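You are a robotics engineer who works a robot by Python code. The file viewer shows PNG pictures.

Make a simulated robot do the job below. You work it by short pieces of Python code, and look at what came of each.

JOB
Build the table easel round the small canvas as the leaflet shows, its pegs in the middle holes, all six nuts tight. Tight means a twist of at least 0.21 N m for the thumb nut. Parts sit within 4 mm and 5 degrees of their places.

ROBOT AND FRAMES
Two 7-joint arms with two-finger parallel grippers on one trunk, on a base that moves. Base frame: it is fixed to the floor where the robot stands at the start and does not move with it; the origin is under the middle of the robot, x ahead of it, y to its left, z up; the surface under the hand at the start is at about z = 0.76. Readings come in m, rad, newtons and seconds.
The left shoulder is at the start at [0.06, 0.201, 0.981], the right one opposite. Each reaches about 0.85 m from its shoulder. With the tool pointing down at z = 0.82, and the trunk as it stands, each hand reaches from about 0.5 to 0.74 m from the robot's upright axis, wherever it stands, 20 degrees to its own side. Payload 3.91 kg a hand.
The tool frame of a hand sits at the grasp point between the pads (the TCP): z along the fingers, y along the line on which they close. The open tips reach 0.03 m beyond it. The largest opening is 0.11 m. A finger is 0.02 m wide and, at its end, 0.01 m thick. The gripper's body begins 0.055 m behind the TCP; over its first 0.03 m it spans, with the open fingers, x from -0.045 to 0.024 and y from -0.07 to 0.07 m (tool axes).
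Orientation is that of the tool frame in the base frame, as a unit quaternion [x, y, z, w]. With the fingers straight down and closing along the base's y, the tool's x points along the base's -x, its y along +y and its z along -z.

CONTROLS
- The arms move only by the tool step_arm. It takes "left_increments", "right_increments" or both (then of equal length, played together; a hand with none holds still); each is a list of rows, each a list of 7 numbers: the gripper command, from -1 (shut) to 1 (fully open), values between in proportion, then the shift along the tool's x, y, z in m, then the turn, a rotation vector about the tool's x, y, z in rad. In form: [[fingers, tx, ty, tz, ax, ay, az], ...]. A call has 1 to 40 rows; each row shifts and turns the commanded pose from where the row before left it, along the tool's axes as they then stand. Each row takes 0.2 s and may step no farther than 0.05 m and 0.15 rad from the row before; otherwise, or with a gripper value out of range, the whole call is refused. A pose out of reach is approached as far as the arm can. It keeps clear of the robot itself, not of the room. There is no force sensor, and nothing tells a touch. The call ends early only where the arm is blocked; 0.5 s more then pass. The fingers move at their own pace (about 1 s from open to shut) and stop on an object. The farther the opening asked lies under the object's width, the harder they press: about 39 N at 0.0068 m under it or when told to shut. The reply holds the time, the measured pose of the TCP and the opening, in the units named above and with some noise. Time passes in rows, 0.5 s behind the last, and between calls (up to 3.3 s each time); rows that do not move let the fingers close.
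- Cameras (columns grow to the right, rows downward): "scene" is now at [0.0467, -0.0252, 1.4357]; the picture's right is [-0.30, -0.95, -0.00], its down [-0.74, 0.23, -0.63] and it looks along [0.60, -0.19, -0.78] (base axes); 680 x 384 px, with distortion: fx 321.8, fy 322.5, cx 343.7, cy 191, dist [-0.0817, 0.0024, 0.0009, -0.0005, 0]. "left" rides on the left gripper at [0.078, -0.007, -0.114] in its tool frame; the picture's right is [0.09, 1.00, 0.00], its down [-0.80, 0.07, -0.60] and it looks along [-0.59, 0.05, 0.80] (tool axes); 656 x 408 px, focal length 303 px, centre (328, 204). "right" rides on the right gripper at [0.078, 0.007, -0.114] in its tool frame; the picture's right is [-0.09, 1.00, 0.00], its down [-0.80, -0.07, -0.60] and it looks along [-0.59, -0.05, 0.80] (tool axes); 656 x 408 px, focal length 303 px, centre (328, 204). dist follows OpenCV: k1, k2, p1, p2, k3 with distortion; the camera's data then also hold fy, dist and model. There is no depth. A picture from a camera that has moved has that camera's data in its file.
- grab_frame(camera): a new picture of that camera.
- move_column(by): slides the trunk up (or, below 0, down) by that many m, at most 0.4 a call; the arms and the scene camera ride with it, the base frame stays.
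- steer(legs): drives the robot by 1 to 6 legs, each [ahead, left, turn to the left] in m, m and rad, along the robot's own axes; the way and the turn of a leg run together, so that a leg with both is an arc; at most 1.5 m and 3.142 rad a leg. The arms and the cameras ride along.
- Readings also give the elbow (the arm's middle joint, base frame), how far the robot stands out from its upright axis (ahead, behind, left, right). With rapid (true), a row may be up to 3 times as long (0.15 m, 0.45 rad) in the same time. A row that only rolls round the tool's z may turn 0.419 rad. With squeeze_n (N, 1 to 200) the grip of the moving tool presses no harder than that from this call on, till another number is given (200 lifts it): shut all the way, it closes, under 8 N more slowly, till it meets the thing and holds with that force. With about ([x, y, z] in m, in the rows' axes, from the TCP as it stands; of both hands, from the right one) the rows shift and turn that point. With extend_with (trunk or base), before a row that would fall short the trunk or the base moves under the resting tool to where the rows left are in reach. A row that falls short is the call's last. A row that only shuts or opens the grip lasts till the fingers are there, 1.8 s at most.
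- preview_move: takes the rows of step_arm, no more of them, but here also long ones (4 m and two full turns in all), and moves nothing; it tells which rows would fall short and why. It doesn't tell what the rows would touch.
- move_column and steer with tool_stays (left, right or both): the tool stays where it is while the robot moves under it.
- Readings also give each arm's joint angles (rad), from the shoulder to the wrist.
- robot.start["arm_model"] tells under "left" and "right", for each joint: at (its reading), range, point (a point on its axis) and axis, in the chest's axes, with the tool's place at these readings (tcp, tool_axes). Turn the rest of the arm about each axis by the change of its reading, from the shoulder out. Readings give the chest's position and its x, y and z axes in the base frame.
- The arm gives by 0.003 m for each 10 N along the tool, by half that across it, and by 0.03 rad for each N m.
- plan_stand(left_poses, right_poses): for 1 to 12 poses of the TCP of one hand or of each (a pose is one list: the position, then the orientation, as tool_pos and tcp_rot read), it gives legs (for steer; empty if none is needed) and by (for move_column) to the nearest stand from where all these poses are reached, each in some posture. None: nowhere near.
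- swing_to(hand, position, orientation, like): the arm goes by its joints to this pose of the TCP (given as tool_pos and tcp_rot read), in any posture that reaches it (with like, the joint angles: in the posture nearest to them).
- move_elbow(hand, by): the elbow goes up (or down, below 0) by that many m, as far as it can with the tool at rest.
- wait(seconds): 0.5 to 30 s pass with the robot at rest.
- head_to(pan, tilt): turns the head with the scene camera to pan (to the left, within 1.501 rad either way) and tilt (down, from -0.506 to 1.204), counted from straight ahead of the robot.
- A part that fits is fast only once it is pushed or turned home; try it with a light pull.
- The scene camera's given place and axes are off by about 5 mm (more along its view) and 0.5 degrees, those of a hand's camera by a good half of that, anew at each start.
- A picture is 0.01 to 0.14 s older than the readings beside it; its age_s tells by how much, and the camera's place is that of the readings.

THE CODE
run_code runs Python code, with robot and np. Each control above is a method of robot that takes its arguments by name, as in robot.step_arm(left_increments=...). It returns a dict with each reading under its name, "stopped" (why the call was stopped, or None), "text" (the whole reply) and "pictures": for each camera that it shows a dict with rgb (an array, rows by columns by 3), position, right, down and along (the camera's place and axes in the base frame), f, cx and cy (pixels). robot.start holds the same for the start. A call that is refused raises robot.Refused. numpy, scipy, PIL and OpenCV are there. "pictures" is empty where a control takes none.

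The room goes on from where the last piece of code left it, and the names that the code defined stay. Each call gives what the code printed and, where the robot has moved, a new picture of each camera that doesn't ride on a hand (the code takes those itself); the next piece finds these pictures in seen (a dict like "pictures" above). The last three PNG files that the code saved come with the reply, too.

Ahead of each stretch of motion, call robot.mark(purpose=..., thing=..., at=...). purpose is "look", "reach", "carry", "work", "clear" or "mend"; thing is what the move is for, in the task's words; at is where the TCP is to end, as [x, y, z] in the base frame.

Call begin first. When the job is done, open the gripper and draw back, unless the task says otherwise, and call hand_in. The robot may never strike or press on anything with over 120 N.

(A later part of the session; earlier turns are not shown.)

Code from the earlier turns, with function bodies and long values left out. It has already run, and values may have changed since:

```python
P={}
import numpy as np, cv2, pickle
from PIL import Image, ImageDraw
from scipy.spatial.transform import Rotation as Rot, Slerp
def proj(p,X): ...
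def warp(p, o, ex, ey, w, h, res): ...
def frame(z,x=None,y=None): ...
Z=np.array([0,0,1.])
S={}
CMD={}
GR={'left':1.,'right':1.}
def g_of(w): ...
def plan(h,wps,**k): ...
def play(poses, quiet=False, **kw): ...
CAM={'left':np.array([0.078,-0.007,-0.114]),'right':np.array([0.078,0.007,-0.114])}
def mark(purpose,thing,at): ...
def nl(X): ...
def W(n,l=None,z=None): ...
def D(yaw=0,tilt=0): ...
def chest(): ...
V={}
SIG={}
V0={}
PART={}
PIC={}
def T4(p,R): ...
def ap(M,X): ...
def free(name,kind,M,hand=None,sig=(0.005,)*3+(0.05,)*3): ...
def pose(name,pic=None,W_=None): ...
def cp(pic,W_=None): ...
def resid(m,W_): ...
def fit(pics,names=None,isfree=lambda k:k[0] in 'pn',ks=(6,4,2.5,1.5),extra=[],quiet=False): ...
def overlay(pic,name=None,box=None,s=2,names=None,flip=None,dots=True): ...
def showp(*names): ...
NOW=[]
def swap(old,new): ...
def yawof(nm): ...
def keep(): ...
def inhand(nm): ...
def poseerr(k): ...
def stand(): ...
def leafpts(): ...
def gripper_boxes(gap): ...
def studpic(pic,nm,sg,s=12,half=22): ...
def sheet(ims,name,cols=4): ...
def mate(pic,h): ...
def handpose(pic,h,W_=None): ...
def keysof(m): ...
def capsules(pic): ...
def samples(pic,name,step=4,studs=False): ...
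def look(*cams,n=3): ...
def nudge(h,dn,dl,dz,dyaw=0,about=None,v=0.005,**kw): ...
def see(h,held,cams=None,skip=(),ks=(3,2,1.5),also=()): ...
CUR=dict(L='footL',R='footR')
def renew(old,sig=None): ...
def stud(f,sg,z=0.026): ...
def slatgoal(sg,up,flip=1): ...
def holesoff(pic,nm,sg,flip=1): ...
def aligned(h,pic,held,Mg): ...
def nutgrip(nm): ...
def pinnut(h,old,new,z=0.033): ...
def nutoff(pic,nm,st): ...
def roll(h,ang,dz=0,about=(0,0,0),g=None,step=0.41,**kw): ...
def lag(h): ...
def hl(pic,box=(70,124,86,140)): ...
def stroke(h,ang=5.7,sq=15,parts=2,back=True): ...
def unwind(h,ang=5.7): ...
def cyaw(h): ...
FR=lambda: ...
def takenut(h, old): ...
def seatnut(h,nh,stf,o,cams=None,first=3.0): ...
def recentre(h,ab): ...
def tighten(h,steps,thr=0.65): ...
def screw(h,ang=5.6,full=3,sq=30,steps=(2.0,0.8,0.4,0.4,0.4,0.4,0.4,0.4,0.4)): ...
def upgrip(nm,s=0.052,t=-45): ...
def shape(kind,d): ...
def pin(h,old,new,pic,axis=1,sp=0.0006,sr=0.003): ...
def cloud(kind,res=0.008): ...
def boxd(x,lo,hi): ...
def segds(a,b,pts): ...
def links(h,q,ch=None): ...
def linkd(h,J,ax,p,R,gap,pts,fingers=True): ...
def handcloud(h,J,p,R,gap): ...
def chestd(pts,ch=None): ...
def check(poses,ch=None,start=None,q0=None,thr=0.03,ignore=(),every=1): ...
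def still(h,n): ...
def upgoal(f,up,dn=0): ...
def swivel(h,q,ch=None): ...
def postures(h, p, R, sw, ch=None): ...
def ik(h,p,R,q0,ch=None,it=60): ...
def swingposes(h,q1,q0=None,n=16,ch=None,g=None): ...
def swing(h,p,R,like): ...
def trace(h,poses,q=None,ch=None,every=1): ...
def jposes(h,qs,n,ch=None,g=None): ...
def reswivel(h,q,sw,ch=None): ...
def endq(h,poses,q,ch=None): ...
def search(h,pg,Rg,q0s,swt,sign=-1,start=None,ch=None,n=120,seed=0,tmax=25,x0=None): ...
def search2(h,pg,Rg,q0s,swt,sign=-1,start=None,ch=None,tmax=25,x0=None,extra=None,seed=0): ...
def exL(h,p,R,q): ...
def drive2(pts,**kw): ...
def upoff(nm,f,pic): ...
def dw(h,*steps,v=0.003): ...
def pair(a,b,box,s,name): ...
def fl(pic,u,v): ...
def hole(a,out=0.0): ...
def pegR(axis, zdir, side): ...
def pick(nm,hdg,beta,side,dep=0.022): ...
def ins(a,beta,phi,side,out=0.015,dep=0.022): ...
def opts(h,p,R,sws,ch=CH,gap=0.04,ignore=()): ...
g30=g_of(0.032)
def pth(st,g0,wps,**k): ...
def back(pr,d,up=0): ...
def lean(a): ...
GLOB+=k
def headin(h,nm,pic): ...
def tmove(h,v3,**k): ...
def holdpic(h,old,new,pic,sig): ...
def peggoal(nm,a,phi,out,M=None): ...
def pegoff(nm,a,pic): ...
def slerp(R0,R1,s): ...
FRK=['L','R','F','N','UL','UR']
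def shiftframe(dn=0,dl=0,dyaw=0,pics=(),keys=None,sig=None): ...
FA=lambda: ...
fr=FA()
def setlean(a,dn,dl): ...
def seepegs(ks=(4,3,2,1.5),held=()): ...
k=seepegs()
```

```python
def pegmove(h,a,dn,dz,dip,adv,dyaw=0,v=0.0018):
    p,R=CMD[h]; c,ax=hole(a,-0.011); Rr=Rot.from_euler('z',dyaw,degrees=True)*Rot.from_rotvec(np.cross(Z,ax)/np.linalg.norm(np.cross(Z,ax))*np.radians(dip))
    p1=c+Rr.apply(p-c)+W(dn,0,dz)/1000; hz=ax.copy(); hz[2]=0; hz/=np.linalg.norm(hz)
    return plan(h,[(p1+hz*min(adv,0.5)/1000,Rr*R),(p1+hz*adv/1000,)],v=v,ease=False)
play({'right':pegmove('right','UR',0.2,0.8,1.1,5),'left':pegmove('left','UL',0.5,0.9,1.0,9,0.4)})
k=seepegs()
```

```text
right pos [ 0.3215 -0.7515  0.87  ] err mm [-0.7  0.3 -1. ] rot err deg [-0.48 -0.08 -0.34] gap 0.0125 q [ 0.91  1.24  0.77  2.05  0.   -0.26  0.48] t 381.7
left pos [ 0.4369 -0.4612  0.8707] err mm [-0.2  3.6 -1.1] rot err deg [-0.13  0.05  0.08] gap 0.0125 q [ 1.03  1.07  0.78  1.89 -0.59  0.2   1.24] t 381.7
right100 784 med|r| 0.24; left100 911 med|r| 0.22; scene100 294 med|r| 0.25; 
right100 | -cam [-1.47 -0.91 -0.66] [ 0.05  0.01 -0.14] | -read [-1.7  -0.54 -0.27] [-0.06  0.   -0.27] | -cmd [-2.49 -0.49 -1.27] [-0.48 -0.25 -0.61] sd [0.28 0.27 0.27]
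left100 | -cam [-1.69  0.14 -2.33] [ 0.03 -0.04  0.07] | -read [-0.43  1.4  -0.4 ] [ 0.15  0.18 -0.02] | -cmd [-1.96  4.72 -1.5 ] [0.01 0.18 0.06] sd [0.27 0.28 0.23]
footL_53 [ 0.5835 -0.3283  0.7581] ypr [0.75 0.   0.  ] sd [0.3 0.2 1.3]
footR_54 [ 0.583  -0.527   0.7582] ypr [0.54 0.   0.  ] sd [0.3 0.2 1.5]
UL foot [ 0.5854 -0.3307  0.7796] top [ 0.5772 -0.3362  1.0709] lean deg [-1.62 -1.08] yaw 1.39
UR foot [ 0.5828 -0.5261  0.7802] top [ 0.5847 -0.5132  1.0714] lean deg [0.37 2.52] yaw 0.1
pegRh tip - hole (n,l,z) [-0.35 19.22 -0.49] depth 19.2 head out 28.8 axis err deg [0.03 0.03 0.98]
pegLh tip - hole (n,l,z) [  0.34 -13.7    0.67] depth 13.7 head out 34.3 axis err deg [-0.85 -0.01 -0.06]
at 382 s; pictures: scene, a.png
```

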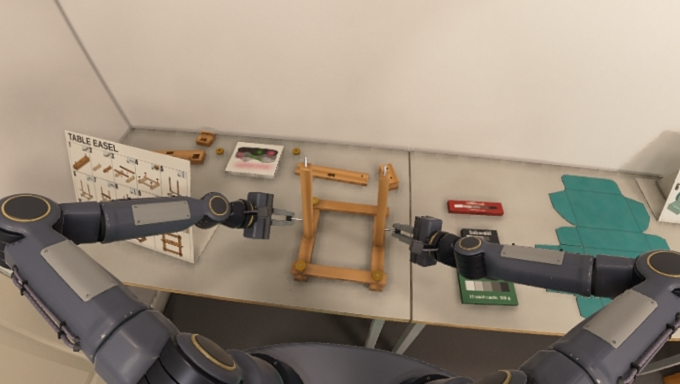

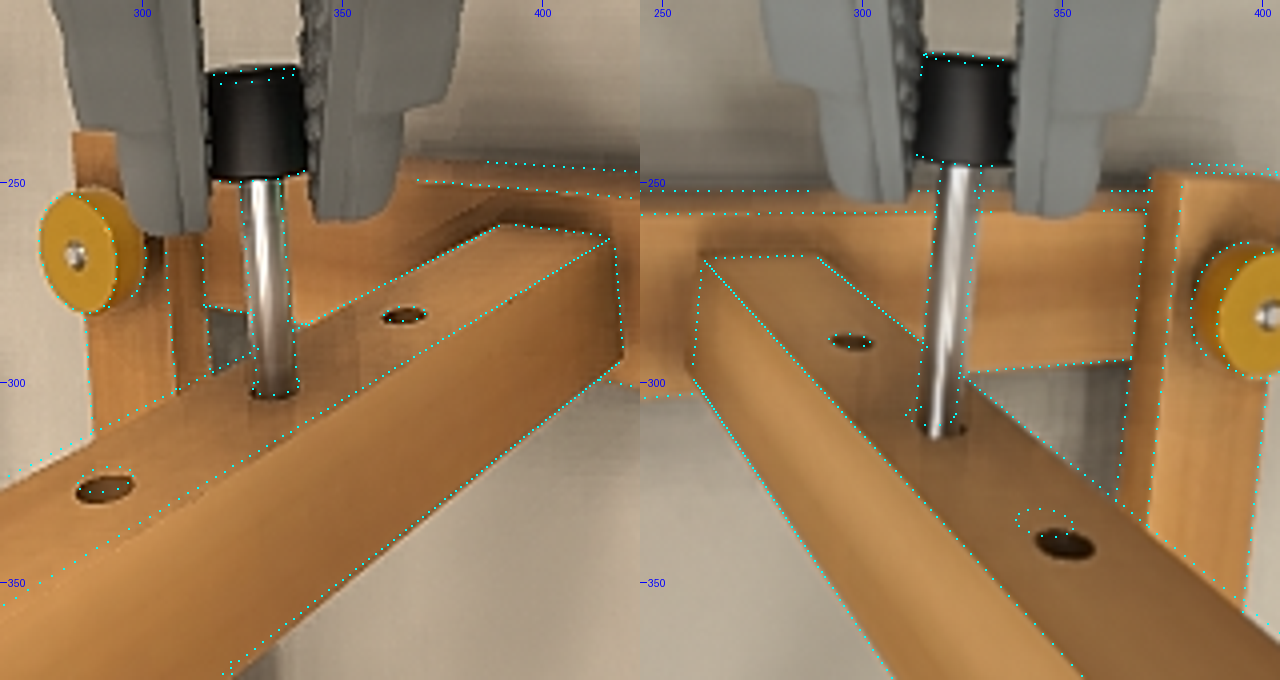

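```python
def leanfit(k,a,cands):
    best=None; ks=[x for x in k]
    for dn,dl in cands:
        setlean(a,dn,dl); ms=fit(ks,names=[CUR[a]],isfree=lambda q:q=='p:'+CUR[a],ks=(3,2,1.5),quiet=True)
        sc=sum((m['w']*np.exp(-0.5*(resid(m,V)/0.4)**2)).sum() for m in ms)
        if best is None or sc>best[0]: best=(sc,PART[CUR[a]]['M'].copy(),V['p:'+CUR[a]].copy())
    PART[CUR[a]]['M']=best[1]; V['p:'+CUR[a]]=best[2]
def pegrep(k):
    leanfit(k,'UL',[(0,x) for x in(0,-1,-2,-3,-4)]); leanfit(k,'UR',[(0,x) for x in(0,1,2,3,4)]); fr=FA()
    fit(k,names=[x for x in NOW if x not in('clamp','mast')],isfree=lambda q:q[0]=='n' or q in fr,ks=(2,1.5)); poseerr(k[0]); poseerr(k[1])
    showp(CUR['L'],CUR['R']); lean('UL'); lean('UR'); pegoff('pegRh','UR',k[0]); pegoff('pegLh','UL',k[1])
    a=overlay(k[0],None,box=(265,205,425,375),s=4); b=overlay(k[1],None,box=(245,205,405,375),s=4); Image.fromarray(np.hstack([np.array(a),np.array(b)])).save('a.png')
pegrep(k); overlay(k[2],'b.png',box=(260,140,460,300),s=6)
print(nl(S['r']['left_elbow']),S['r']['chest position'])
```

```text
right100 869 med|r| 0.18; left100 937 med|r| 0.17; scene100 306 med|r| 0.24; 
right100 | -cam [-1.37 -1.   -0.86] [ 0.08 -0.   -0.13] | -read [-1.6  -0.63 -0.46] [-0.02 -0.02 -0.26] | -cmd [-2.39 -0.58 -1.46] [-0.44 -0.26 -0.6 ] sd [0.26 0.26 0.26]
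left100 | -cam [-1.73  0.13 -2.58] [ 0.02 -0.08  0.08] | -read [-0.46  1.39 -0.65] [ 0.14  0.13 -0.01] | -cmd [-1.99  4.71 -1.76] [0.   0.14 0.07] sd [0.25 0.26 0.22]
footL_53 [ 0.5836 -0.3282  0.7581] ypr [0.77 0.   0.  ] sd [0.3 0.2 1.3]
footR_54 [ 0.5831 -0.5271  0.7582] ypr [0.56 0.   0.  ] sd [0.3 0.2 1.5]
UL foot [ 0.5837 -0.3288  0.7801] top [ 0.5853 -0.3449  1.0711] lean deg [ 0.32 -3.16] yaw 0.99
UR foot [ 0.583  -0.5263  0.7802] top [ 0.584  -0.5106  1.0713] lean deg [0.2  3.08] yaw 0.44
pegRh tip - hole (n,l,z) [-0.27 18.6  -0.69] depth 18.6 head out 29.4 axis err deg [0.36 0.06 1.57]
pegLh tip - hole (n,l,z) [ -0.61 -12.71  -0.43] depth 12.7 head out 35.3 axis err deg [-0.44 -0.08  2.08]
[0.2972 0.0149 1.1971] [-0.0894, -0.4827, 1.1314]
at 382 s; pictures: a.png, b.png
```

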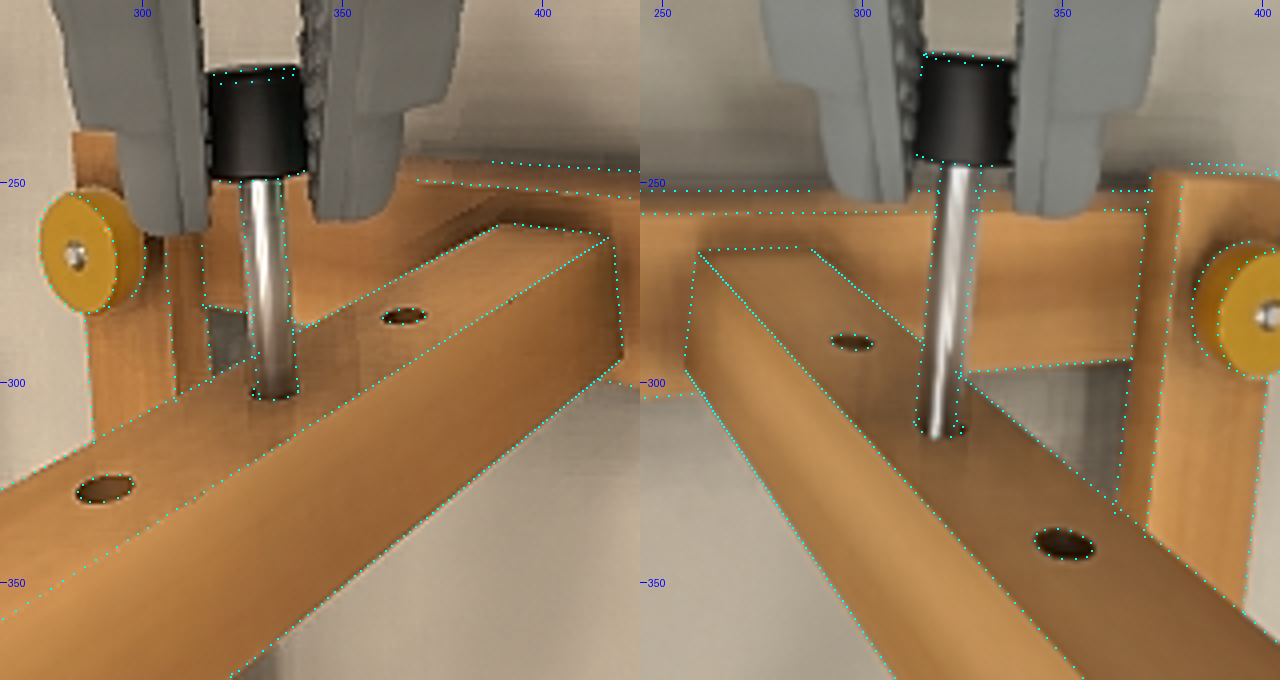

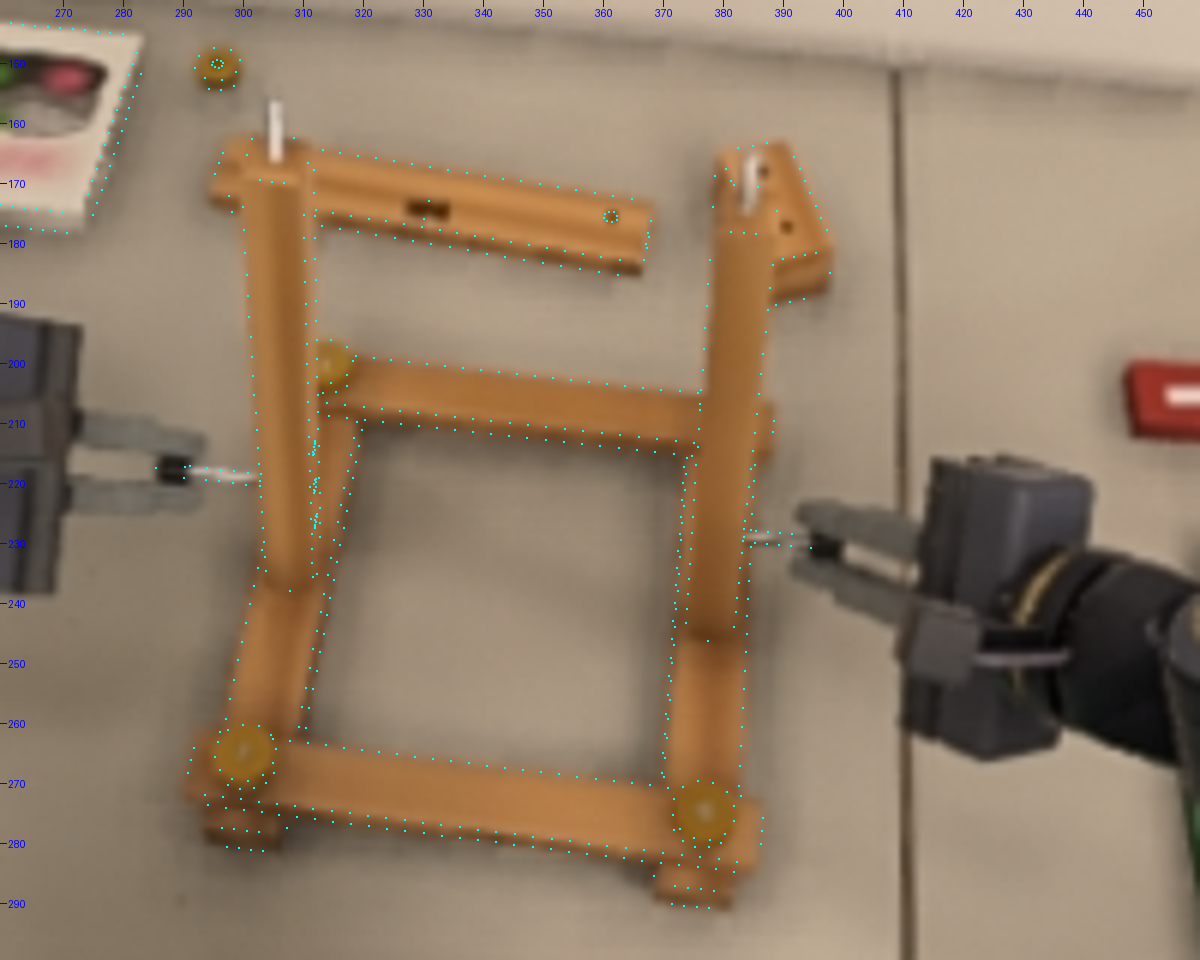

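```python
def pegmove2(h,a,dn,dz,dip,adv,dyaw=0,v=0.0018,piv=0.008):
    p,R=CMD[h]; c,ax=hole(a,-piv); Rr=Rot.from_euler('z',dyaw,degrees=True)*Rot.from_rotvec(np.cross(Z,ax)/np.linalg.norm(np.cross(Z,ax))*np.radians(dip))
    p1=c+Rr.apply(p-c)+W(dn,0,dz)/1000
    return plan(h,[(p1,Rr*R),(p1+ax*adv/1000,)],v=v,ease=False)
play({'right':pegmove2('right','UR',0.2,0.3,1.5,7),'left':pegmove2('left','UL',0.5,0.3,2.0,6,0.2)})
k=look('right','left','scene'); shiftframe(0,0,0,k)
for x in k[:2]: SIG['n:'+x][:3]=0.0015
fr=FA(); fit(k,names=[x for x in NOW if x not in('clamp','mast',CUR['UL'],CUR['UR'])],isfree=lambda q:q[0]=='n' or q in fr,ks=(6,4,3,2,1.5)); pegrep(k)
```

```text
right pos [ 0.3253 -0.7439  0.8738] err mm [0.3 1.2 1.4] rot err deg [-0.18 -0.31  0.07] gap 0.0125 q [ 0.87  1.23  0.75  2.05  0.02 -0.29  0.49] t 383.2
left pos [ 0.4355 -0.4706  0.8735] err mm [ 0.4  0.5 -0.3] rot err deg [-0.04  0.15  0.2 ] gap 0.0125 q [ 0.95  1.02  0.71  1.92 -0.58  0.14  1.28] t 383.2
right101 590 med|r| 0.22; left101 564 med|r| 0.25; scene101 268 med|r| 0.18; 
right101 910 med|r| 0.17; left101 816 med|r| 0.17; scene101 335 med|r| 0.19; 
right101 | -cam [-1.85 -1.52 -1.53] [ 0.04 -0.03 -0.01] | -read [-2.07 -1.33 -3.17] [ 0.04  0.05 -0.12] | -cmd [-2.25 -0.16 -1.76] [-0.01 -0.31 -0.05] sd [0.3  0.26 0.27]
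left101 | -cam [ 0.24  0.15 -3.04] [ 0.03 -0.03 -0.07] | -read [-2.09  0.94 -1.9 ] [ 0.15 -0.01  0.06] | -cmd [-1.89  1.52 -2.18] [0.06 0.12 0.25] sd [0.29 0.27 0.24]
footL_59 [ 0.5835 -0.3289  0.7581] ypr [0.72 0.   0.  ] sd [0.3 0.3 1.4]
footR_60 [ 0.5828 -0.5282  0.7582] ypr [0.6 0.  0. ] sd [0.3 0.2 1.5]
UL foot [ 0.5838 -0.3291  0.7799] top [ 0.5853 -0.3289  1.0714] lean deg [0.3  0.03] yaw 0.65
UR foot [ 0.5829 -0.5277  0.7801] top [ 0.5855 -0.5172  1.0714] lean deg [0.5  2.06] yaw 0.35
pegRh tip - hole (n,l,z) [-0.91 29.01 -0.6 ] depth 29.0 head out 19.0 axis err deg [-0.28 -0.02 -0.51]
pegLh tip - hole (n,l,z) [  0.11 -26.03  -0.56] depth 26.0 head out 21.9 axis err deg [ 0.28  0.09 -3.18]
at 383 s; pictures: scene, a.png
```

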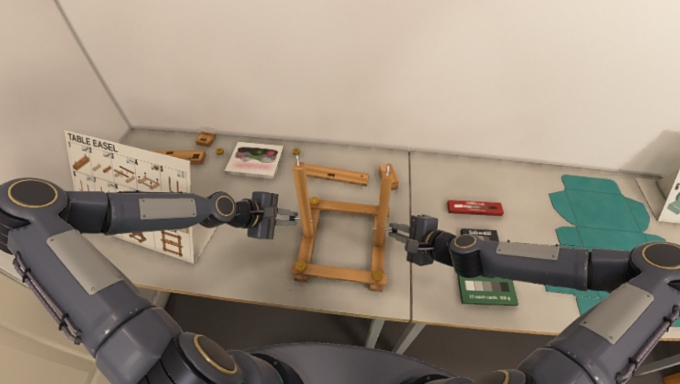

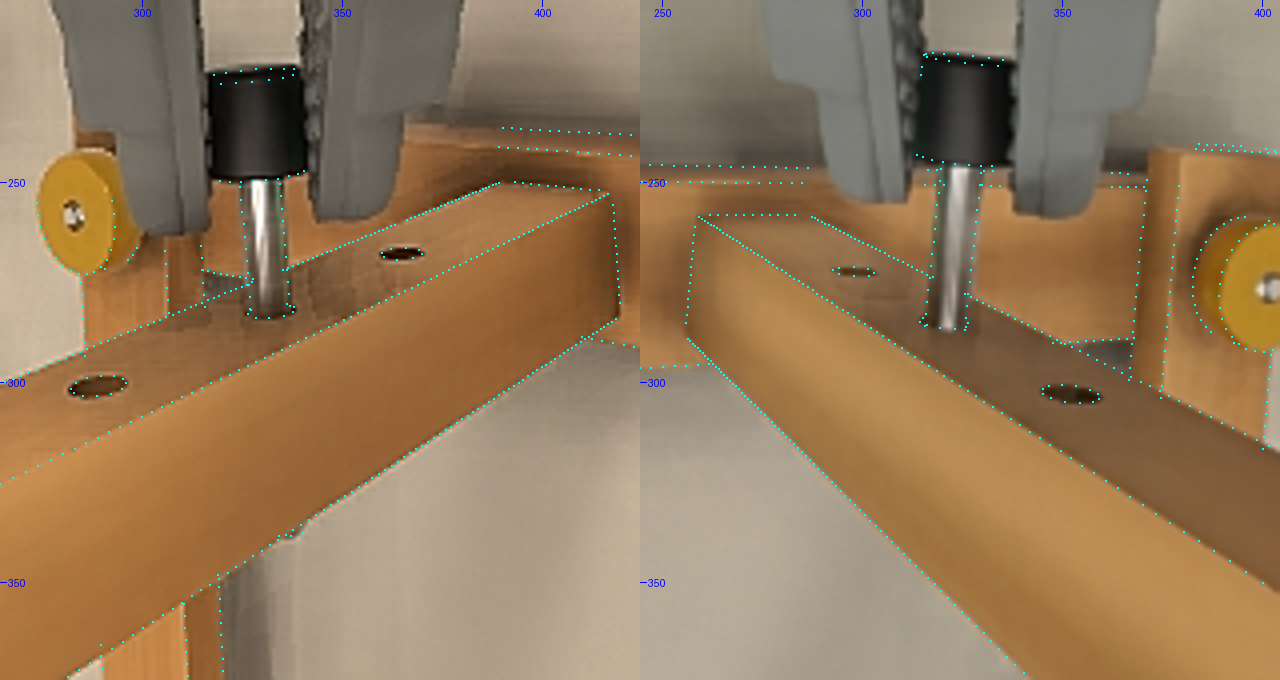

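```python
def adv(h,nm,d,dn=0,dz=0,v=0.0018):
    s=-pose(nm)[:3,2]; return plan(h,[(CMD[h][0]+s*d/1000+W(dn,0,dz)/1000,)],v=v,ease=False)
def seeall():
    k=look('right','left','scene'); shiftframe(0,0,0,k)
    for x in k[:2]: SIG['n:'+x][:3]=0.0015
    fr=FA(); fit(k,names=[x for x in NOW if x not in('clamp','mast',CUR['UL'],CUR['UR'])],isfree=lambda q:q[0]=='n' or q in fr,ks=(6,4,3,2,1.5),quiet=True); pegrep(k); return k
play({'right':adv('right','pegRh',3.5,0.3,0.4),'left':adv('left','pegLh',6.4,0,0.2)})
k=seeall()
```

```text
right pos [ 0.3255 -0.7393  0.8736] err mm [-1.1  2.6  1. ] rot err deg [-0.23 -0.3   0.14] gap 0.0125 q [ 0.86  1.23  0.75  2.05  0.02 -0.3   0.49] t 385.0
left pos [ 0.4322 -0.4753  0.8726] err mm [-0.6  1.7 -1.1] rot err deg [-0.04  0.15  0.2 ] gap 0.0125 q [ 0.92  1.02  0.69  1.92 -0.58  0.12  1.29] t 385.0
right102 898 med|r| 0.18; left102 764 med|r| 0.17; scene102 323 med|r| 0.20; 
right102 | -cam [-1.51 -2.08 -1.53] [ 0.07 -0.02 -0.06] | -read [-1.1  -2.37 -2.32] [ 0.14  0.03 -0.1 ] | -cmd [-3.03 -0.33 -1.36] [ 0.04 -0.33  0.04] sd [0.3  0.26 0.28]
left102 | -cam [-0.97  1.42 -1.73] [ 0.05 -0.07 -0.04] | -read [-0.96  0.86 -0.77] [ 0.15  0.03 -0.04] | -cmd [-2.2   2.25 -1.82] [0.06 0.15 0.16] sd [0.3  0.27 0.24]
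footL_65 [ 0.5835 -0.3286  0.7581] ypr [0.64 0.   0.  ] sd [0.3 0.3 1.5]
footR_66 [ 0.5831 -0.5285  0.7582] ypr [0.59 0.   0.  ] sd [0.3 0.2 1.6]
UL foot [ 0.5841 -0.3289  0.7798] top [ 0.5839 -0.3285  1.0713] lean deg [-0.03  0.07] yaw 0.56
UR foot [ 0.5831 -0.5277  0.7802] top [ 0.5856 -0.5177  1.0715] lean deg [0.5  1.96] yaw 0.35
pegRh tip - hole (n,l,z) [-1.69 32.5  -0.02] depth 32.5 head out 15.5 axis err deg [-0.36 -0.03 -0.57]
pegLh tip - hole (n,l,z) [ -0.04 -31.95  -0.29] depth 31.9 head out 16.0 axis err deg [ 0.27  0.09 -3.22]
at 385 s; pictures: scene, a.png
```

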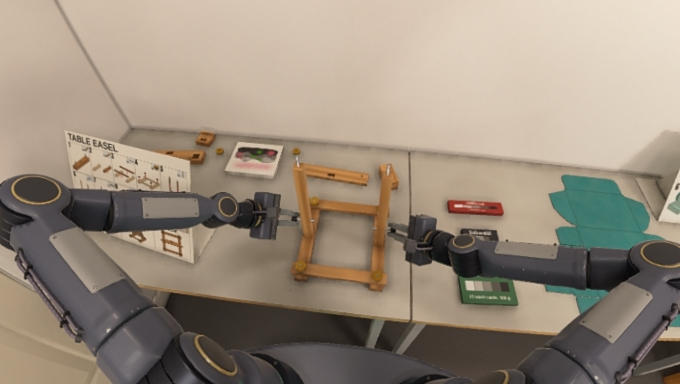

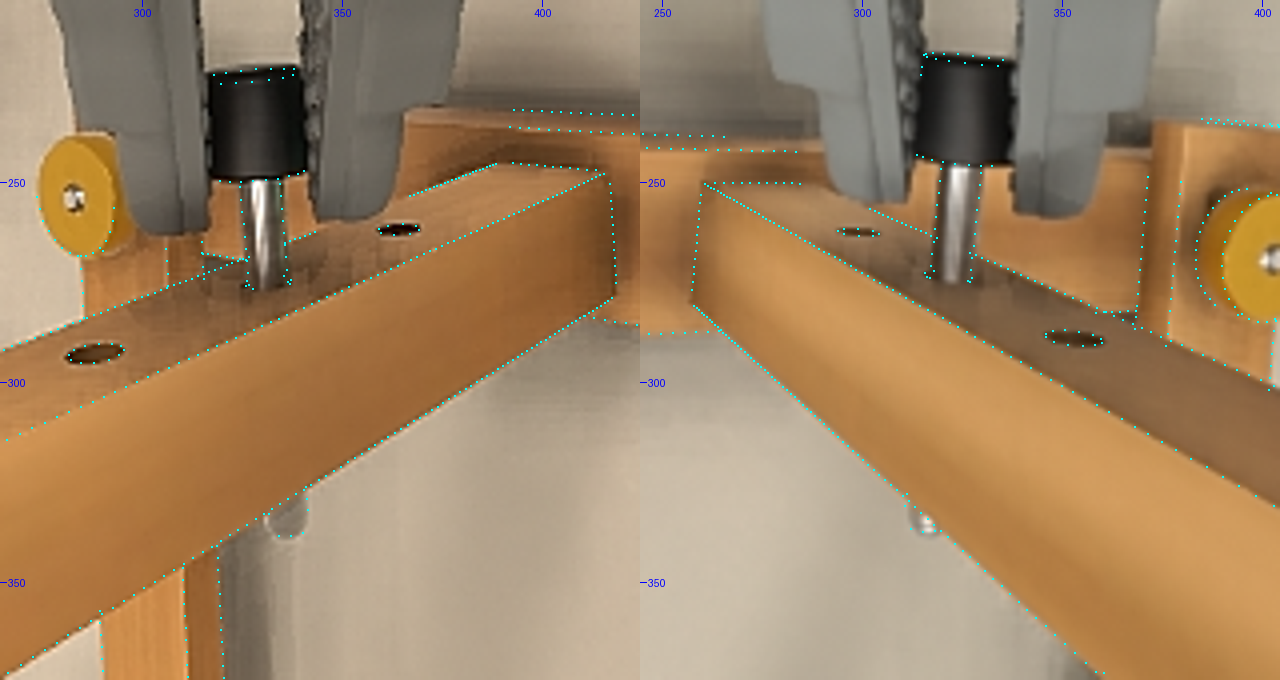

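```python
mark('clear','pegs',CMD['right'][0])
for h,nm,a,new in (('right','pegRh','UR','pegR'),('left','pegLh','UL','pegL')):
    c,ax=hole(a); out=-(pose(nm,k[0 if h=='right' else 1])[:3,3]-c)@ax
    setlean(a,0,0); c,ax=hole(a,out); free(new,'peg',T4(c,frame(-ax,x=Z)),sig=[0.0007,0.0007,0.003,0.03,0.03,1e-5]); swap(nm,new); CUR['P'+a[1]]=new
play({h:[(CMD[h][0],CMD[h][1],g30)] for h in('left','right')},squeeze_n=200)
FRK=['L','R','F','N','UL','UR','PL','PR']
def pegs():
    for s in 'LR':
        M=pose(CUR['P'+s]); c,ax=hole('U'+s); print('peg',s,'head out %.1f'%(-(M[:3,3]-c)@ax*1000),'tilt',np.degrees(nl(-M[:3,2]-ax)).round(1))
k=look('right','left','scene'); shiftframe(0,0,0,k); fr=FA()
fit(k,names=[x for x in NOW if x not in('clamp','mast')],isfree=lambda q:q[0]=='n' or q in fr,ks=(5,4,3,2,1.5)); lean('UL'); lean('UR'); pegs()
a=overlay(k[0],None,box=(265,205,425,375),s=4); b=overlay(k[1],None,box=(245,205,405,375),s=4); Image.fromarray(np.hstack([np.array(a),np.array(b)])).save('a.png')
overlay(k[2],'b.png',box=(260,140,460,300),s=6); keep()
```

```text
left pos [ 0.4322 -0.4752  0.8729] err mm [-0.6  1.8 -0.8] rot err deg [0.1  0.19 0.14] gap 0.0324 q [ 0.92  1.02  0.69  1.92 -0.57  0.12  1.3 ] t 385.8
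right pos [ 0.3257 -0.7395  0.874 ] err mm [-0.9  2.4  1.4] rot err deg [-0.17 -0.28  0.26] gap 0.0328 q [ 0.86  1.22  0.75  2.05  0.03 -0.3   0.49] t 385.8
right103 897 med|r| 0.21; left103 798 med|r| 0.16; scene103 342 med|r| 0.26; 
UL foot [ 0.5842 -0.3291  0.7799] top [ 0.5839 -0.3289  1.0714] lean deg [-0.05  0.04] yaw 0.66
UR foot [ 0.5828 -0.5279  0.7799] top [ 0.5846 -0.5303  1.0714] lean deg [ 0.35 -0.47] yaw -0.35
peg L head out 16.0 tilt [ 1.3  0.1 -2.3]
peg R head out 15.0 tilt [ 0.   0.  -0.6]
at 387 s; pictures: scene, a.png, b.png
```

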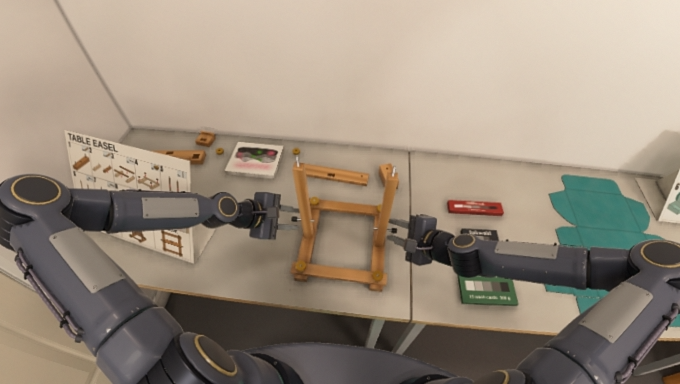

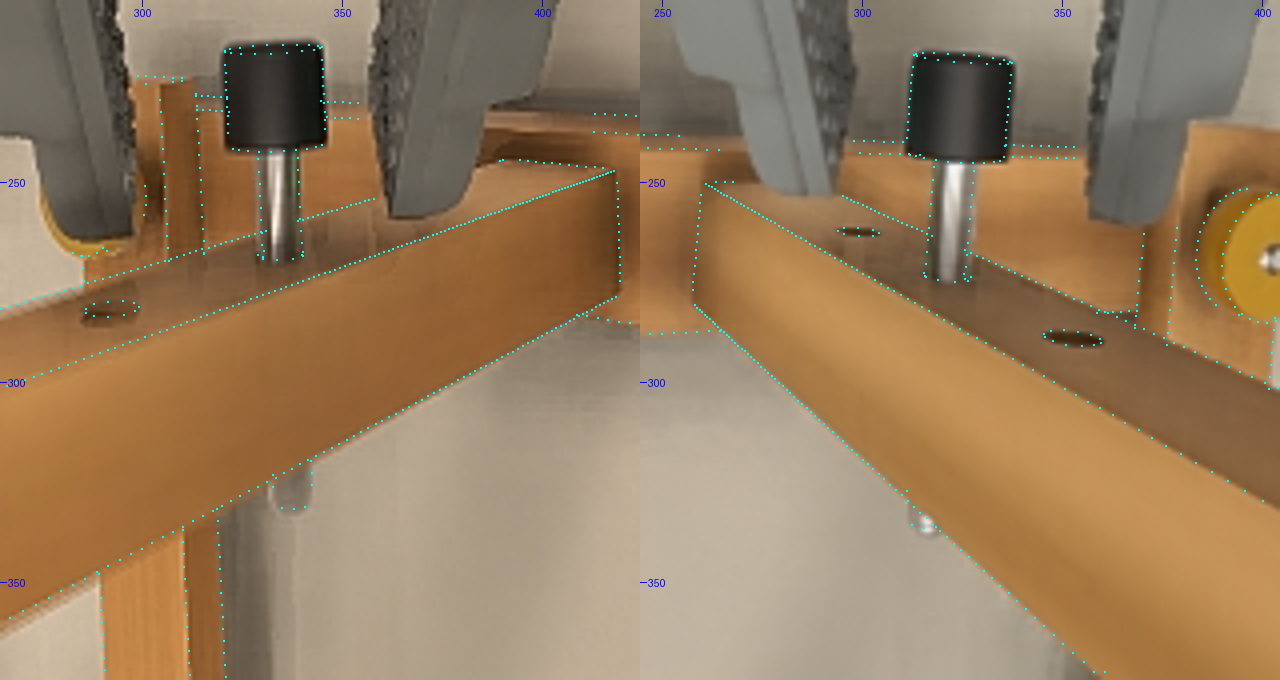

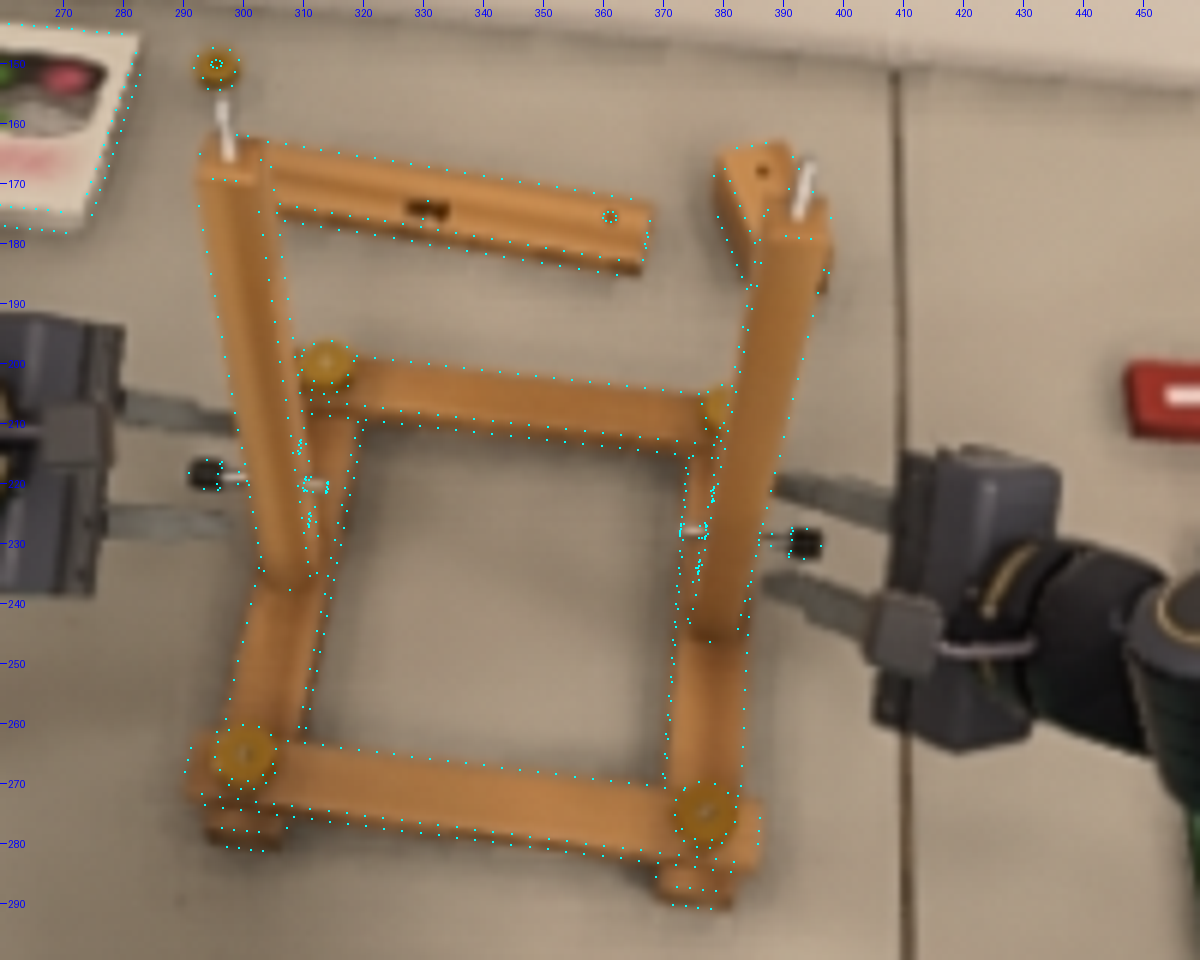

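```python
cand=[]
for k_ in PIC:
    I=PIC[k_]
    for h in I['tool']:
        if h==I['cam']: continue
        try: c=cp(k_); M=handpose(k_,h)
        except Exception: continue
        pts=ap(M,np.array([[0.11,0,-0.125],[-0.05,0,-0.1],[0,0,-0.2]])); uv=proj(c,pts); H,Wd=P[k_]['rgb'].shape[:2]
        if (uv>5).all() and (uv[:,0]<Wd-5).all() and (uv[:,1]<H-5).all():
            if I['cam']!='scene' and (uv[:,1]>235).any(): continue
            d=pts.mean(0)-c['position']; dist=np.linalg.norm(d); cand.append((round(abs(d@M[:3,1])/dist,2),round(dist,2),k_,h))
cand.sort(key=lambda x:-(x[0]-x[1]*0.7)); print(cand[:12])
def handview(k_,h,y=0.0,res=0.0004):
    M=handpose(k_,h); a=warp(cp(k_),ap(M,[-0.12,y,-0.28]),M[:3,0],M[:3,2],int(0.27/res),int(0.33/res),res); im=Image.fromarray(a); d=ImageDraw.Draw(im)
    for x in (-0.06,-0.045,0,0.024,0.1,0.114): d.line([((x+0.12)/res,0),((x+0.12)/res,im.height)],fill=(0,255,0)); d.text(((x+0.12)/res+2,2),str(x),fill=(255,0,0))
    for z in (-0.205,-0.125,-0.053,0,0.03): d.line([(0,(z+0.28)/res),(20,(z+0.28)/res)],fill=(0,255,0)); d.text((22,(z+0.28)/res),str(z),fill=(255,0,0))
    return np.array(im)
sel=[]; 
for c_ in cand:
    if all(abs(c_[0]-s[0])+abs(c_[1]-s[1])>0.04 for s in sel): sel.append(c_)
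for i in range(3): Image.fromarray(np.hstack([handview(*s[2:]) for s in sel[2*i:2*i+2]])).save('abc'[i]+'.png')
print(sel[:6])
```

```text
[(np.float64(0.78), np.float64(0.61), 'scene27', 'left'), (np.float64(0.78), np.float64(0.61), 'scene28', 'left'), (np.float64(0.78), np.float64(0.61), 'scene29', 'left'), (np.float64(0.78), np.float64(0.61), 'scene33', 'left'), (np.float64(0.78), np.float64(0.61), 'scene34', 'left'), (np.float64(0.7), np.float64(0.72), 'scene21', 'right'), (np.float64(0.7), np.float64(0.72), 'scene23', 'right'), (np.float64(0.56), np.float64(0.54), 'scene23', 'left'), (np.float64(0.63), np.float64(0.73), 'scene81', 'left'), (np.float64(0.63), np.float64(0.73), 'scene82', 'left'), (np.float64(0.62), np.float64(0.72), 'scene15', 'left'), (np.float64(0.61), np.float64(0.72), 'scene18', 'left')]
[(np.float64(0.78), np.float64(0.61), 'scene27', 'left'), (np.float64(0.7), np.float64(0.72), 'scene21', 'right'), (np.float64(0.56), np.float64(0.54), 'scene23', 'left'), (np.float64(0.63), np.float64(0.73), 'scene81', 'left'), (np.float64(0.64), np.float64(0.8), 'scene55', 'left'), (np.float64(0.59), np.float64(0.78), 'scene78', 'left')]
at 387 s; pictures: a.png, b.png, c.png
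```

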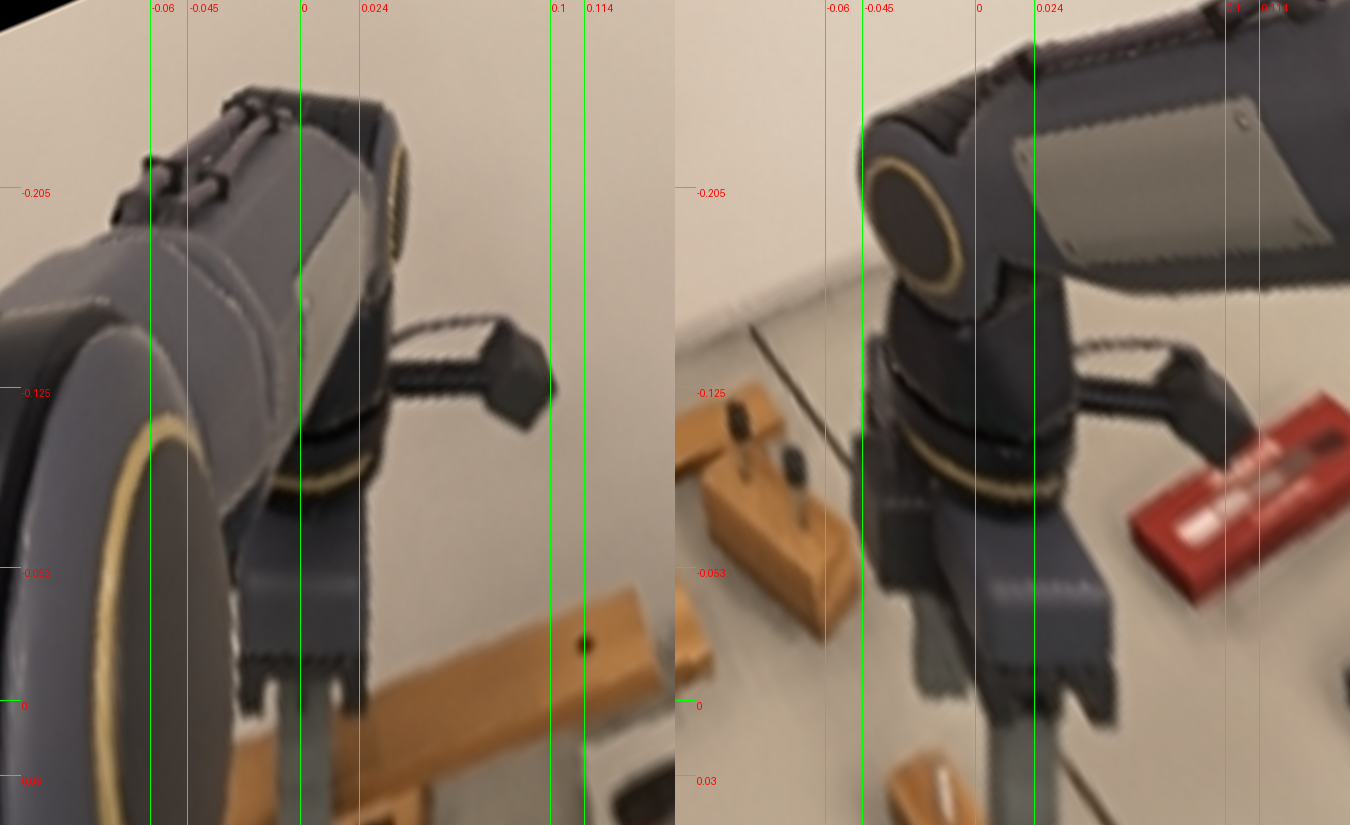

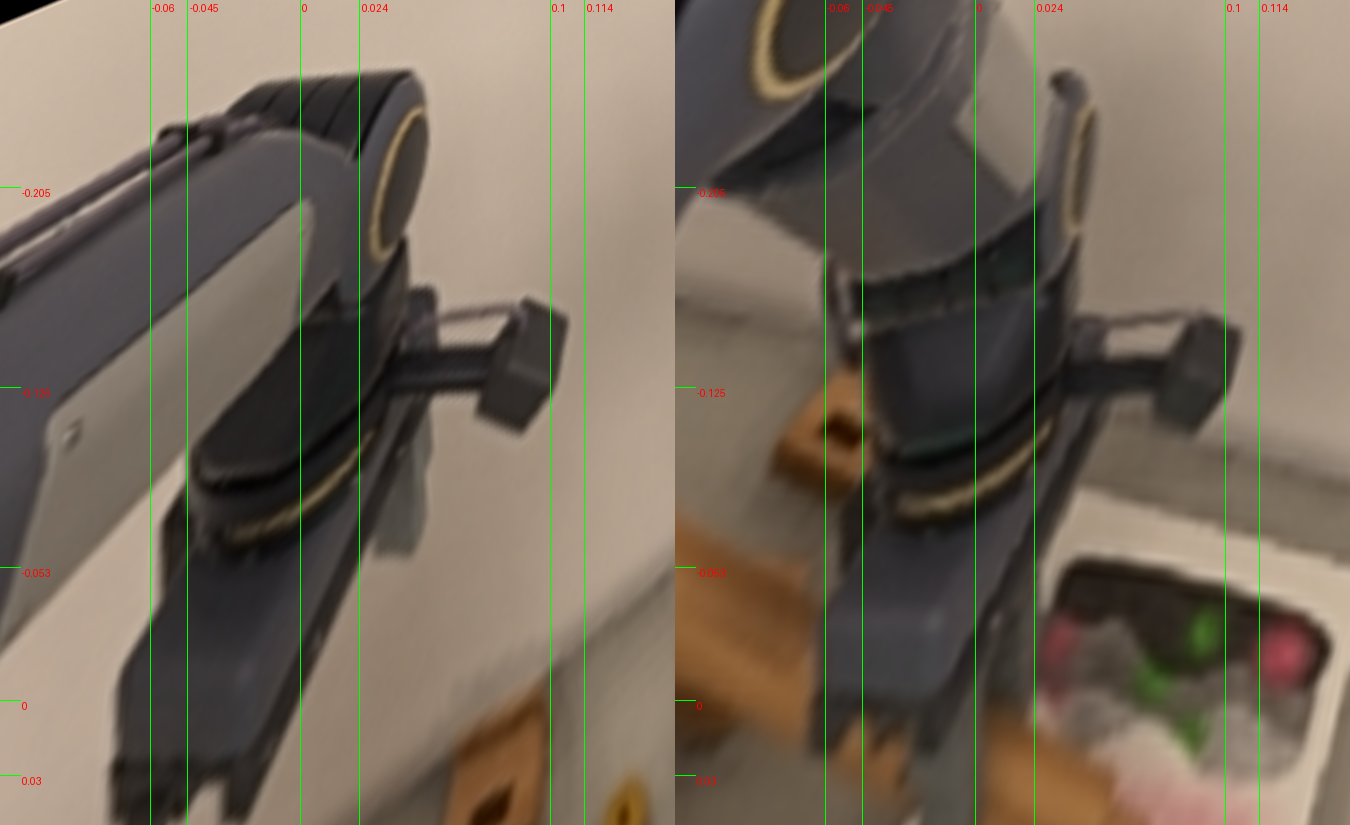

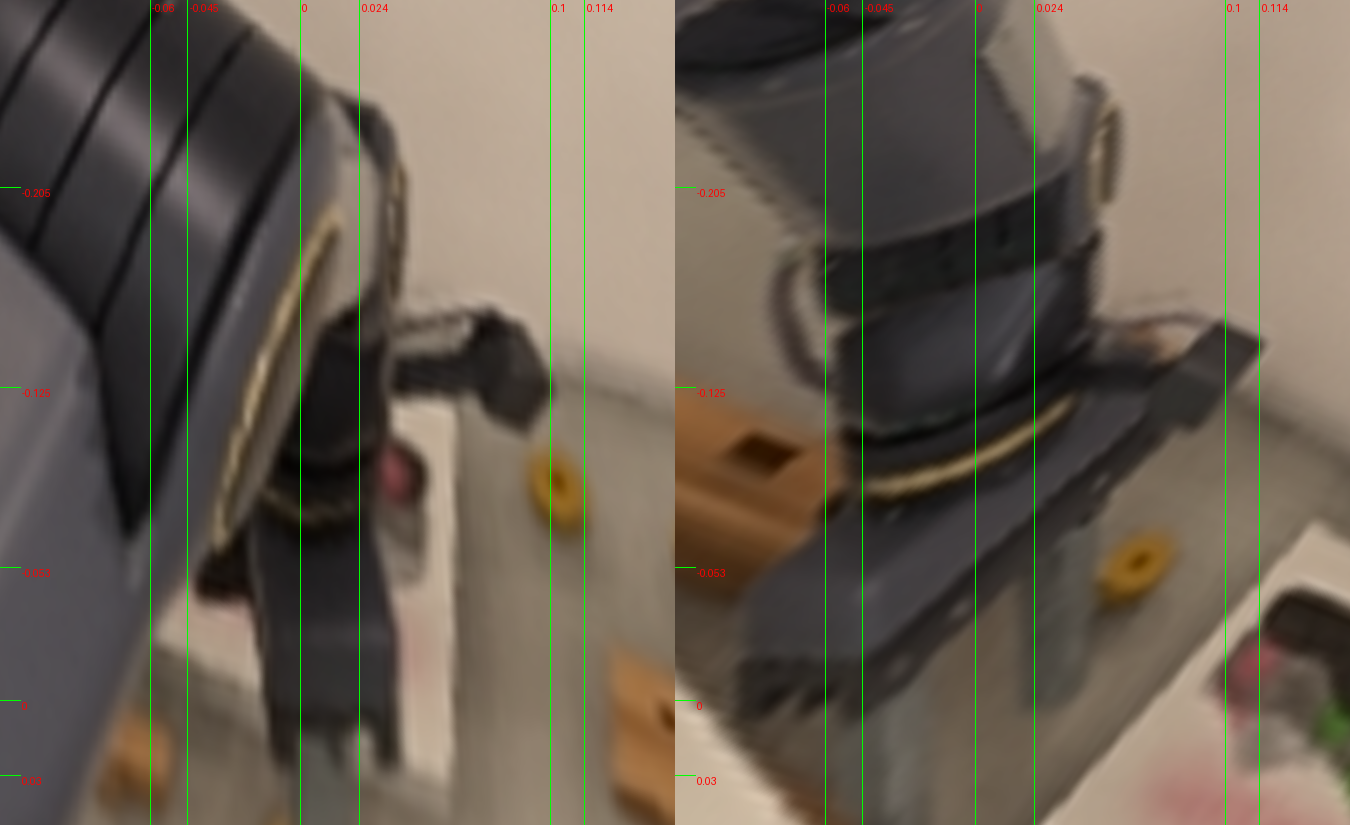

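```python
def lookpose(h,C,T,up,v=330):
    # tool pose with the camera at C and T at the free part of the picture; up=+1: camera above the tool axis
    d=np.array(T)-C; d/=np.linalg.norm(d); a=np.arctan2(0.59,0.80)-np.arctan((v-204)/303); u=up*(Z-d*d[2]); u/=np.linalg.norm(u)
    R=frame(d*np.cos(a)+u*np.sin(a),x=u); return C-R.apply(CAM[h]),R
EC=(pose(CUR['L'])[:3,3]+pose(CUR['R'])[:3,3])/2; print(nl(EC))
obs=lookpose('right',W(0.44,-0.80,1.25),W(0.583,-0.47,1.09),1); print(nl(obs[0]),nl(obs[1].as_matrix().T))
g75=g_of(0.075)
def ledgegrip(nm='ledge',off=-0.029,tip=0.006):
    M=pose(nm); R=D(yawof(nm)+180,0); return ap(M,[off,0,tip+0.03]),R
pl_,Rl_=ledgegrip(); print(nl(pl_))
def bo(h,d,up=0): return (CMD[h][0]-CMD[h][1].apply(Z)*d+Z*up,CMD[h][1])
aL=plan('left',[bo('left',0.05),(W(0.60,-0.21,1.02),slerp(CMD['left'][1],Rl_,0.7),g75),(W(0.64,-0.15,1.11),Rl_)],v=0.04)
aR=plan('right',[bo('right',0.05),obs],v=0.04)
trace('left',aL,every=3); trace('right',aR,every=3)
qe=check({'left':aL,'right':aR},thr=0.05)
def checkdrive(pts,st=None,q=None,thr=0.05,n=4,ignore=()):
    (n0,l0),_=stand(); c0,C0=chest(); st=st or CMD; q=q or {h:S[h+'_q'] for h in('left','right')}; prev=np.array([n0,l0])
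    for p in pts:
        for s in np.linspace(0,1,n+1)[1:]:
            x=prev+(np.array(p)-prev)*s; sh=W(x[0]-n0,x[1]-l0,0); s2={h:(st[h][0]+sh,st[h][1]) for h in st}
            import io,contextlib; b=io.StringIO()
            with contextlib.redirect_stdout(b): check({h:[s2[h]+(GR[h],)] for h in s2},ch=(c0+sh,C0),start=s2,q0=q,thr=thr,ignore=ignore)
            t=b.getvalue().split('\n')[1].strip()
            if t: print('  at',x.round(2),t)
        prev=np.array(p)
    return (c0+sh,C0),s2
A1=(0.225,-0.17)
CH,st=checkdrive([(0.11,-0.235),A1],{'left':aL[-1][:2],'right':aR[-1][:2]},qe)
a2=pth(st['left'],g75,[(pl_+Z*0.12,Rl_),(pl_,Rl_)],v=0.04); check({'left':a2},ch=CH,start=st,q0=qe,thr=0.05)
```

```text
[ 0.5834 -0.4286  0.7581]
[ 0.4727 -0.7069  1.1531] [[ 0.0701  0.1618  0.9843]
 [ 0.9176 -0.3976  0.    ]
 [ 0.3914  0.9032 -0.1763]]
[0.824  0.2495 0.7939]
  0 [ 0.97  0.99  0.73  1.94 -0.57  0.15  1.29] 53 0.0000 [0.3  0.01 1.23]
  3 [ 0.83  0.68  0.66  1.92 -0.48  0.38  1.49] 42 0.0000 [ 0.29 -0.04  1.32]
  6 [ 0.5   0.56  0.47  1.69 -0.52  0.8   1.78] 35 0.0000 [ 0.3  -0.1   1.37]
  9 [ 0.35  0.6   0.41  1.27 -0.57  1.32  1.8 ] 35 0.0000 [ 0.33 -0.12  1.37]
  10 [ 0.33  0.62  0.4   1.18 -0.59  1.4   1.79] 36 0.0000 [ 0.33 -0.12  1.37]
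  0 [ 0.9   1.18  0.76  2.09  0.03 -0.27  0.49] -64 0.0000 [ 0.35 -0.95  1.17]
  3 [1.18 0.95 0.97 2.19 0.15 0.07 0.64] -61 0.0000 [ 0.27 -0.99  1.23]
  6 [1.46 0.77 1.2  2.17 0.36 0.49 0.84] -58 0.0000 [ 0.19 -0.98  1.28]
  9 [1.74 0.62 1.41 2.12 0.58 0.87 1.07] -54 0.0000 [ 0.13 -0.96  1.32]
  10 [1.79 0.6  1.44 2.11 0.61 0.93 1.12] -54 0.0000 [ 0.12 -0.95  1.33]
rows 11 ik err 0.0000 {'left': ([0.33, 0.62, 0.4, 1.18, -0.59, 1.4, 1.79], [0.33, -0.12, 1.37]), 'right': ([1.79, 0.6, 1.44, 2.11, 0.61, 0.93, 1.12], [0.12, -0.95, 1.33])}
   r.finger-pegR_78 6@0; l.finger-pegL_77 7@0; r.finger-upR_76 15@0; l.finger-upL_75 17@0; l.cam-upL_75 43@5
  at [ 0.14 -0.22] r.body-upR_76 42@0
  at [ 0.17 -0.2 ] r.body-upR_76 28@0
  at [ 0.2  -0.19] r.body-upR_76 28@0
  at [ 0.22 -0.17] r.body-upR_76 33@0; r.wrist-upR_76 40@0; r.finger-upL_75 48@0
rows 10 ik err 0.0000 {'left': ([0.52, 1.3, 0.29, 0.79, -0.71, 1.02, 1.59], [0.56, 0.22, 1.16])}
   l-table 6@9; l.finger-ledge 14@8; l.fore-leaflet 28@9
at 387 s; pictures: none, as the robot has not moved
```

```python
obs=lookpose('right',W(0.44,-0.80,1.27),W(0.583,-0.47,1.09),1)
aR=plan('right',[bo('right',0.05),obs],v=0.04)
aL=plan('left',[bo('left',0.05),(W(0.60,-0.21,1.02),slerp(CMD['left'][1],Rl_,0.7),g75),(W(0.65,-0.11,1.11),Rl_)],v=0.04)
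qe=check({'left':aL,'right':aR},thr=0.03); A1=(0.25,-0.15)
CH,st=checkdrive([(0.11,-0.235),A1],{'left':aL[-1][:2],'right':aR[-1][:2]},qe)
a2=pth(st['left'],g75,[(pl_+Z*0.12,Rl_),(pl_,Rl_)],v=0.04); check({'left':a2},ch=CH,start=st,q0=qe,thr=0.05)
mark('clear','pegs',aL[-1][0]); play({'left':aL,'right':aR})
k=see('right',None,cams=('right','scene','left'),skip=('clamp','mast'),also=[CUR[a] for a in('UL','UR','PL','PR')],ks=(5,4,3,2,1.5)); lean('UL'); lean('UR'); pegs(); GLOB+=k
overlay(k[0],'a.png',s=2); overlay(k[1],'b.png',box=(260,140,460,300),s=6)
```

```text
rows 11 ik err 0.0001 {'left': ([0.37, 0.66, 0.39, 1.07, -0.59, 1.44, 1.69], [0.34, -0.11, 1.35]), 'right': ([1.85, 0.51, 1.5, 2.09, 0.64, 0.99, 1.15], [0.12, -0.93, 1.36])}
   r.finger-pegR_78 5@0; l.finger-pegL_77 7@0; r.finger-upR_76 15@0; l.finger-upL_75 18@0
  at [ 0.18 -0.19] r.body-upR_76 45@0
rows 9 ik err 0.0000 {'left': ([0.52, 1.21, 0.26, 1.0, -0.73, 0.92, 1.69], [0.58, 0.25, 1.19])}
   l-table 6@8; l.finger-ledge 14@7; l.fore-leaflet 42@8
left pos [ 0.5638 -0.3401  1.1084] err mm [-0.7  0.5 -1.6] rot err deg [-0.23  0.11 -0.05] gap 0.0745 q [ 0.39  0.66  0.41  1.08 -0.6   1.44  1.7 ] t 389.4
right pos [ 0.1771 -0.831   1.1679] err mm [-0.5  3.1 -0.9] rot err deg [-0.36 -0.17 -0.11] gap 0.0328 q [1.87 0.53 1.55 2.1  0.61 0.96 1.17] t 389.4
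right104 522 med|r| 0.14; scene104 346 med|r| 0.21; left104 174 med|r| 0.14; 
right104 | -cam [-2.14 -1.43 -2.16] [-0.06  0.11 -0.04] | -read [-2.29 -1.96 -1.26] [ 0.01  0.08 -0.05] | -cmd [-3.88  0.77 -2.11] [-0.27 -0.21 -0.16] sd [0.42 0.49 0.45]
UL foot [ 0.5834 -0.3285  0.78  ] top [ 0.5839 -0.3284  1.0715] lean deg [0.1  0.02] yaw 0.83
UR foot [ 0.5831 -0.5277  0.7798] top [ 0.5829 -0.5281  1.0713] lean deg [-0.03 -0.07] yaw 0.92
peg L head out 16.2 tilt [-1.   0.   1.5]
peg R head out 16.4 tilt [ 0.2  0.  -0.1]
at 389 s; pictures: scene, a.png, b.png
```

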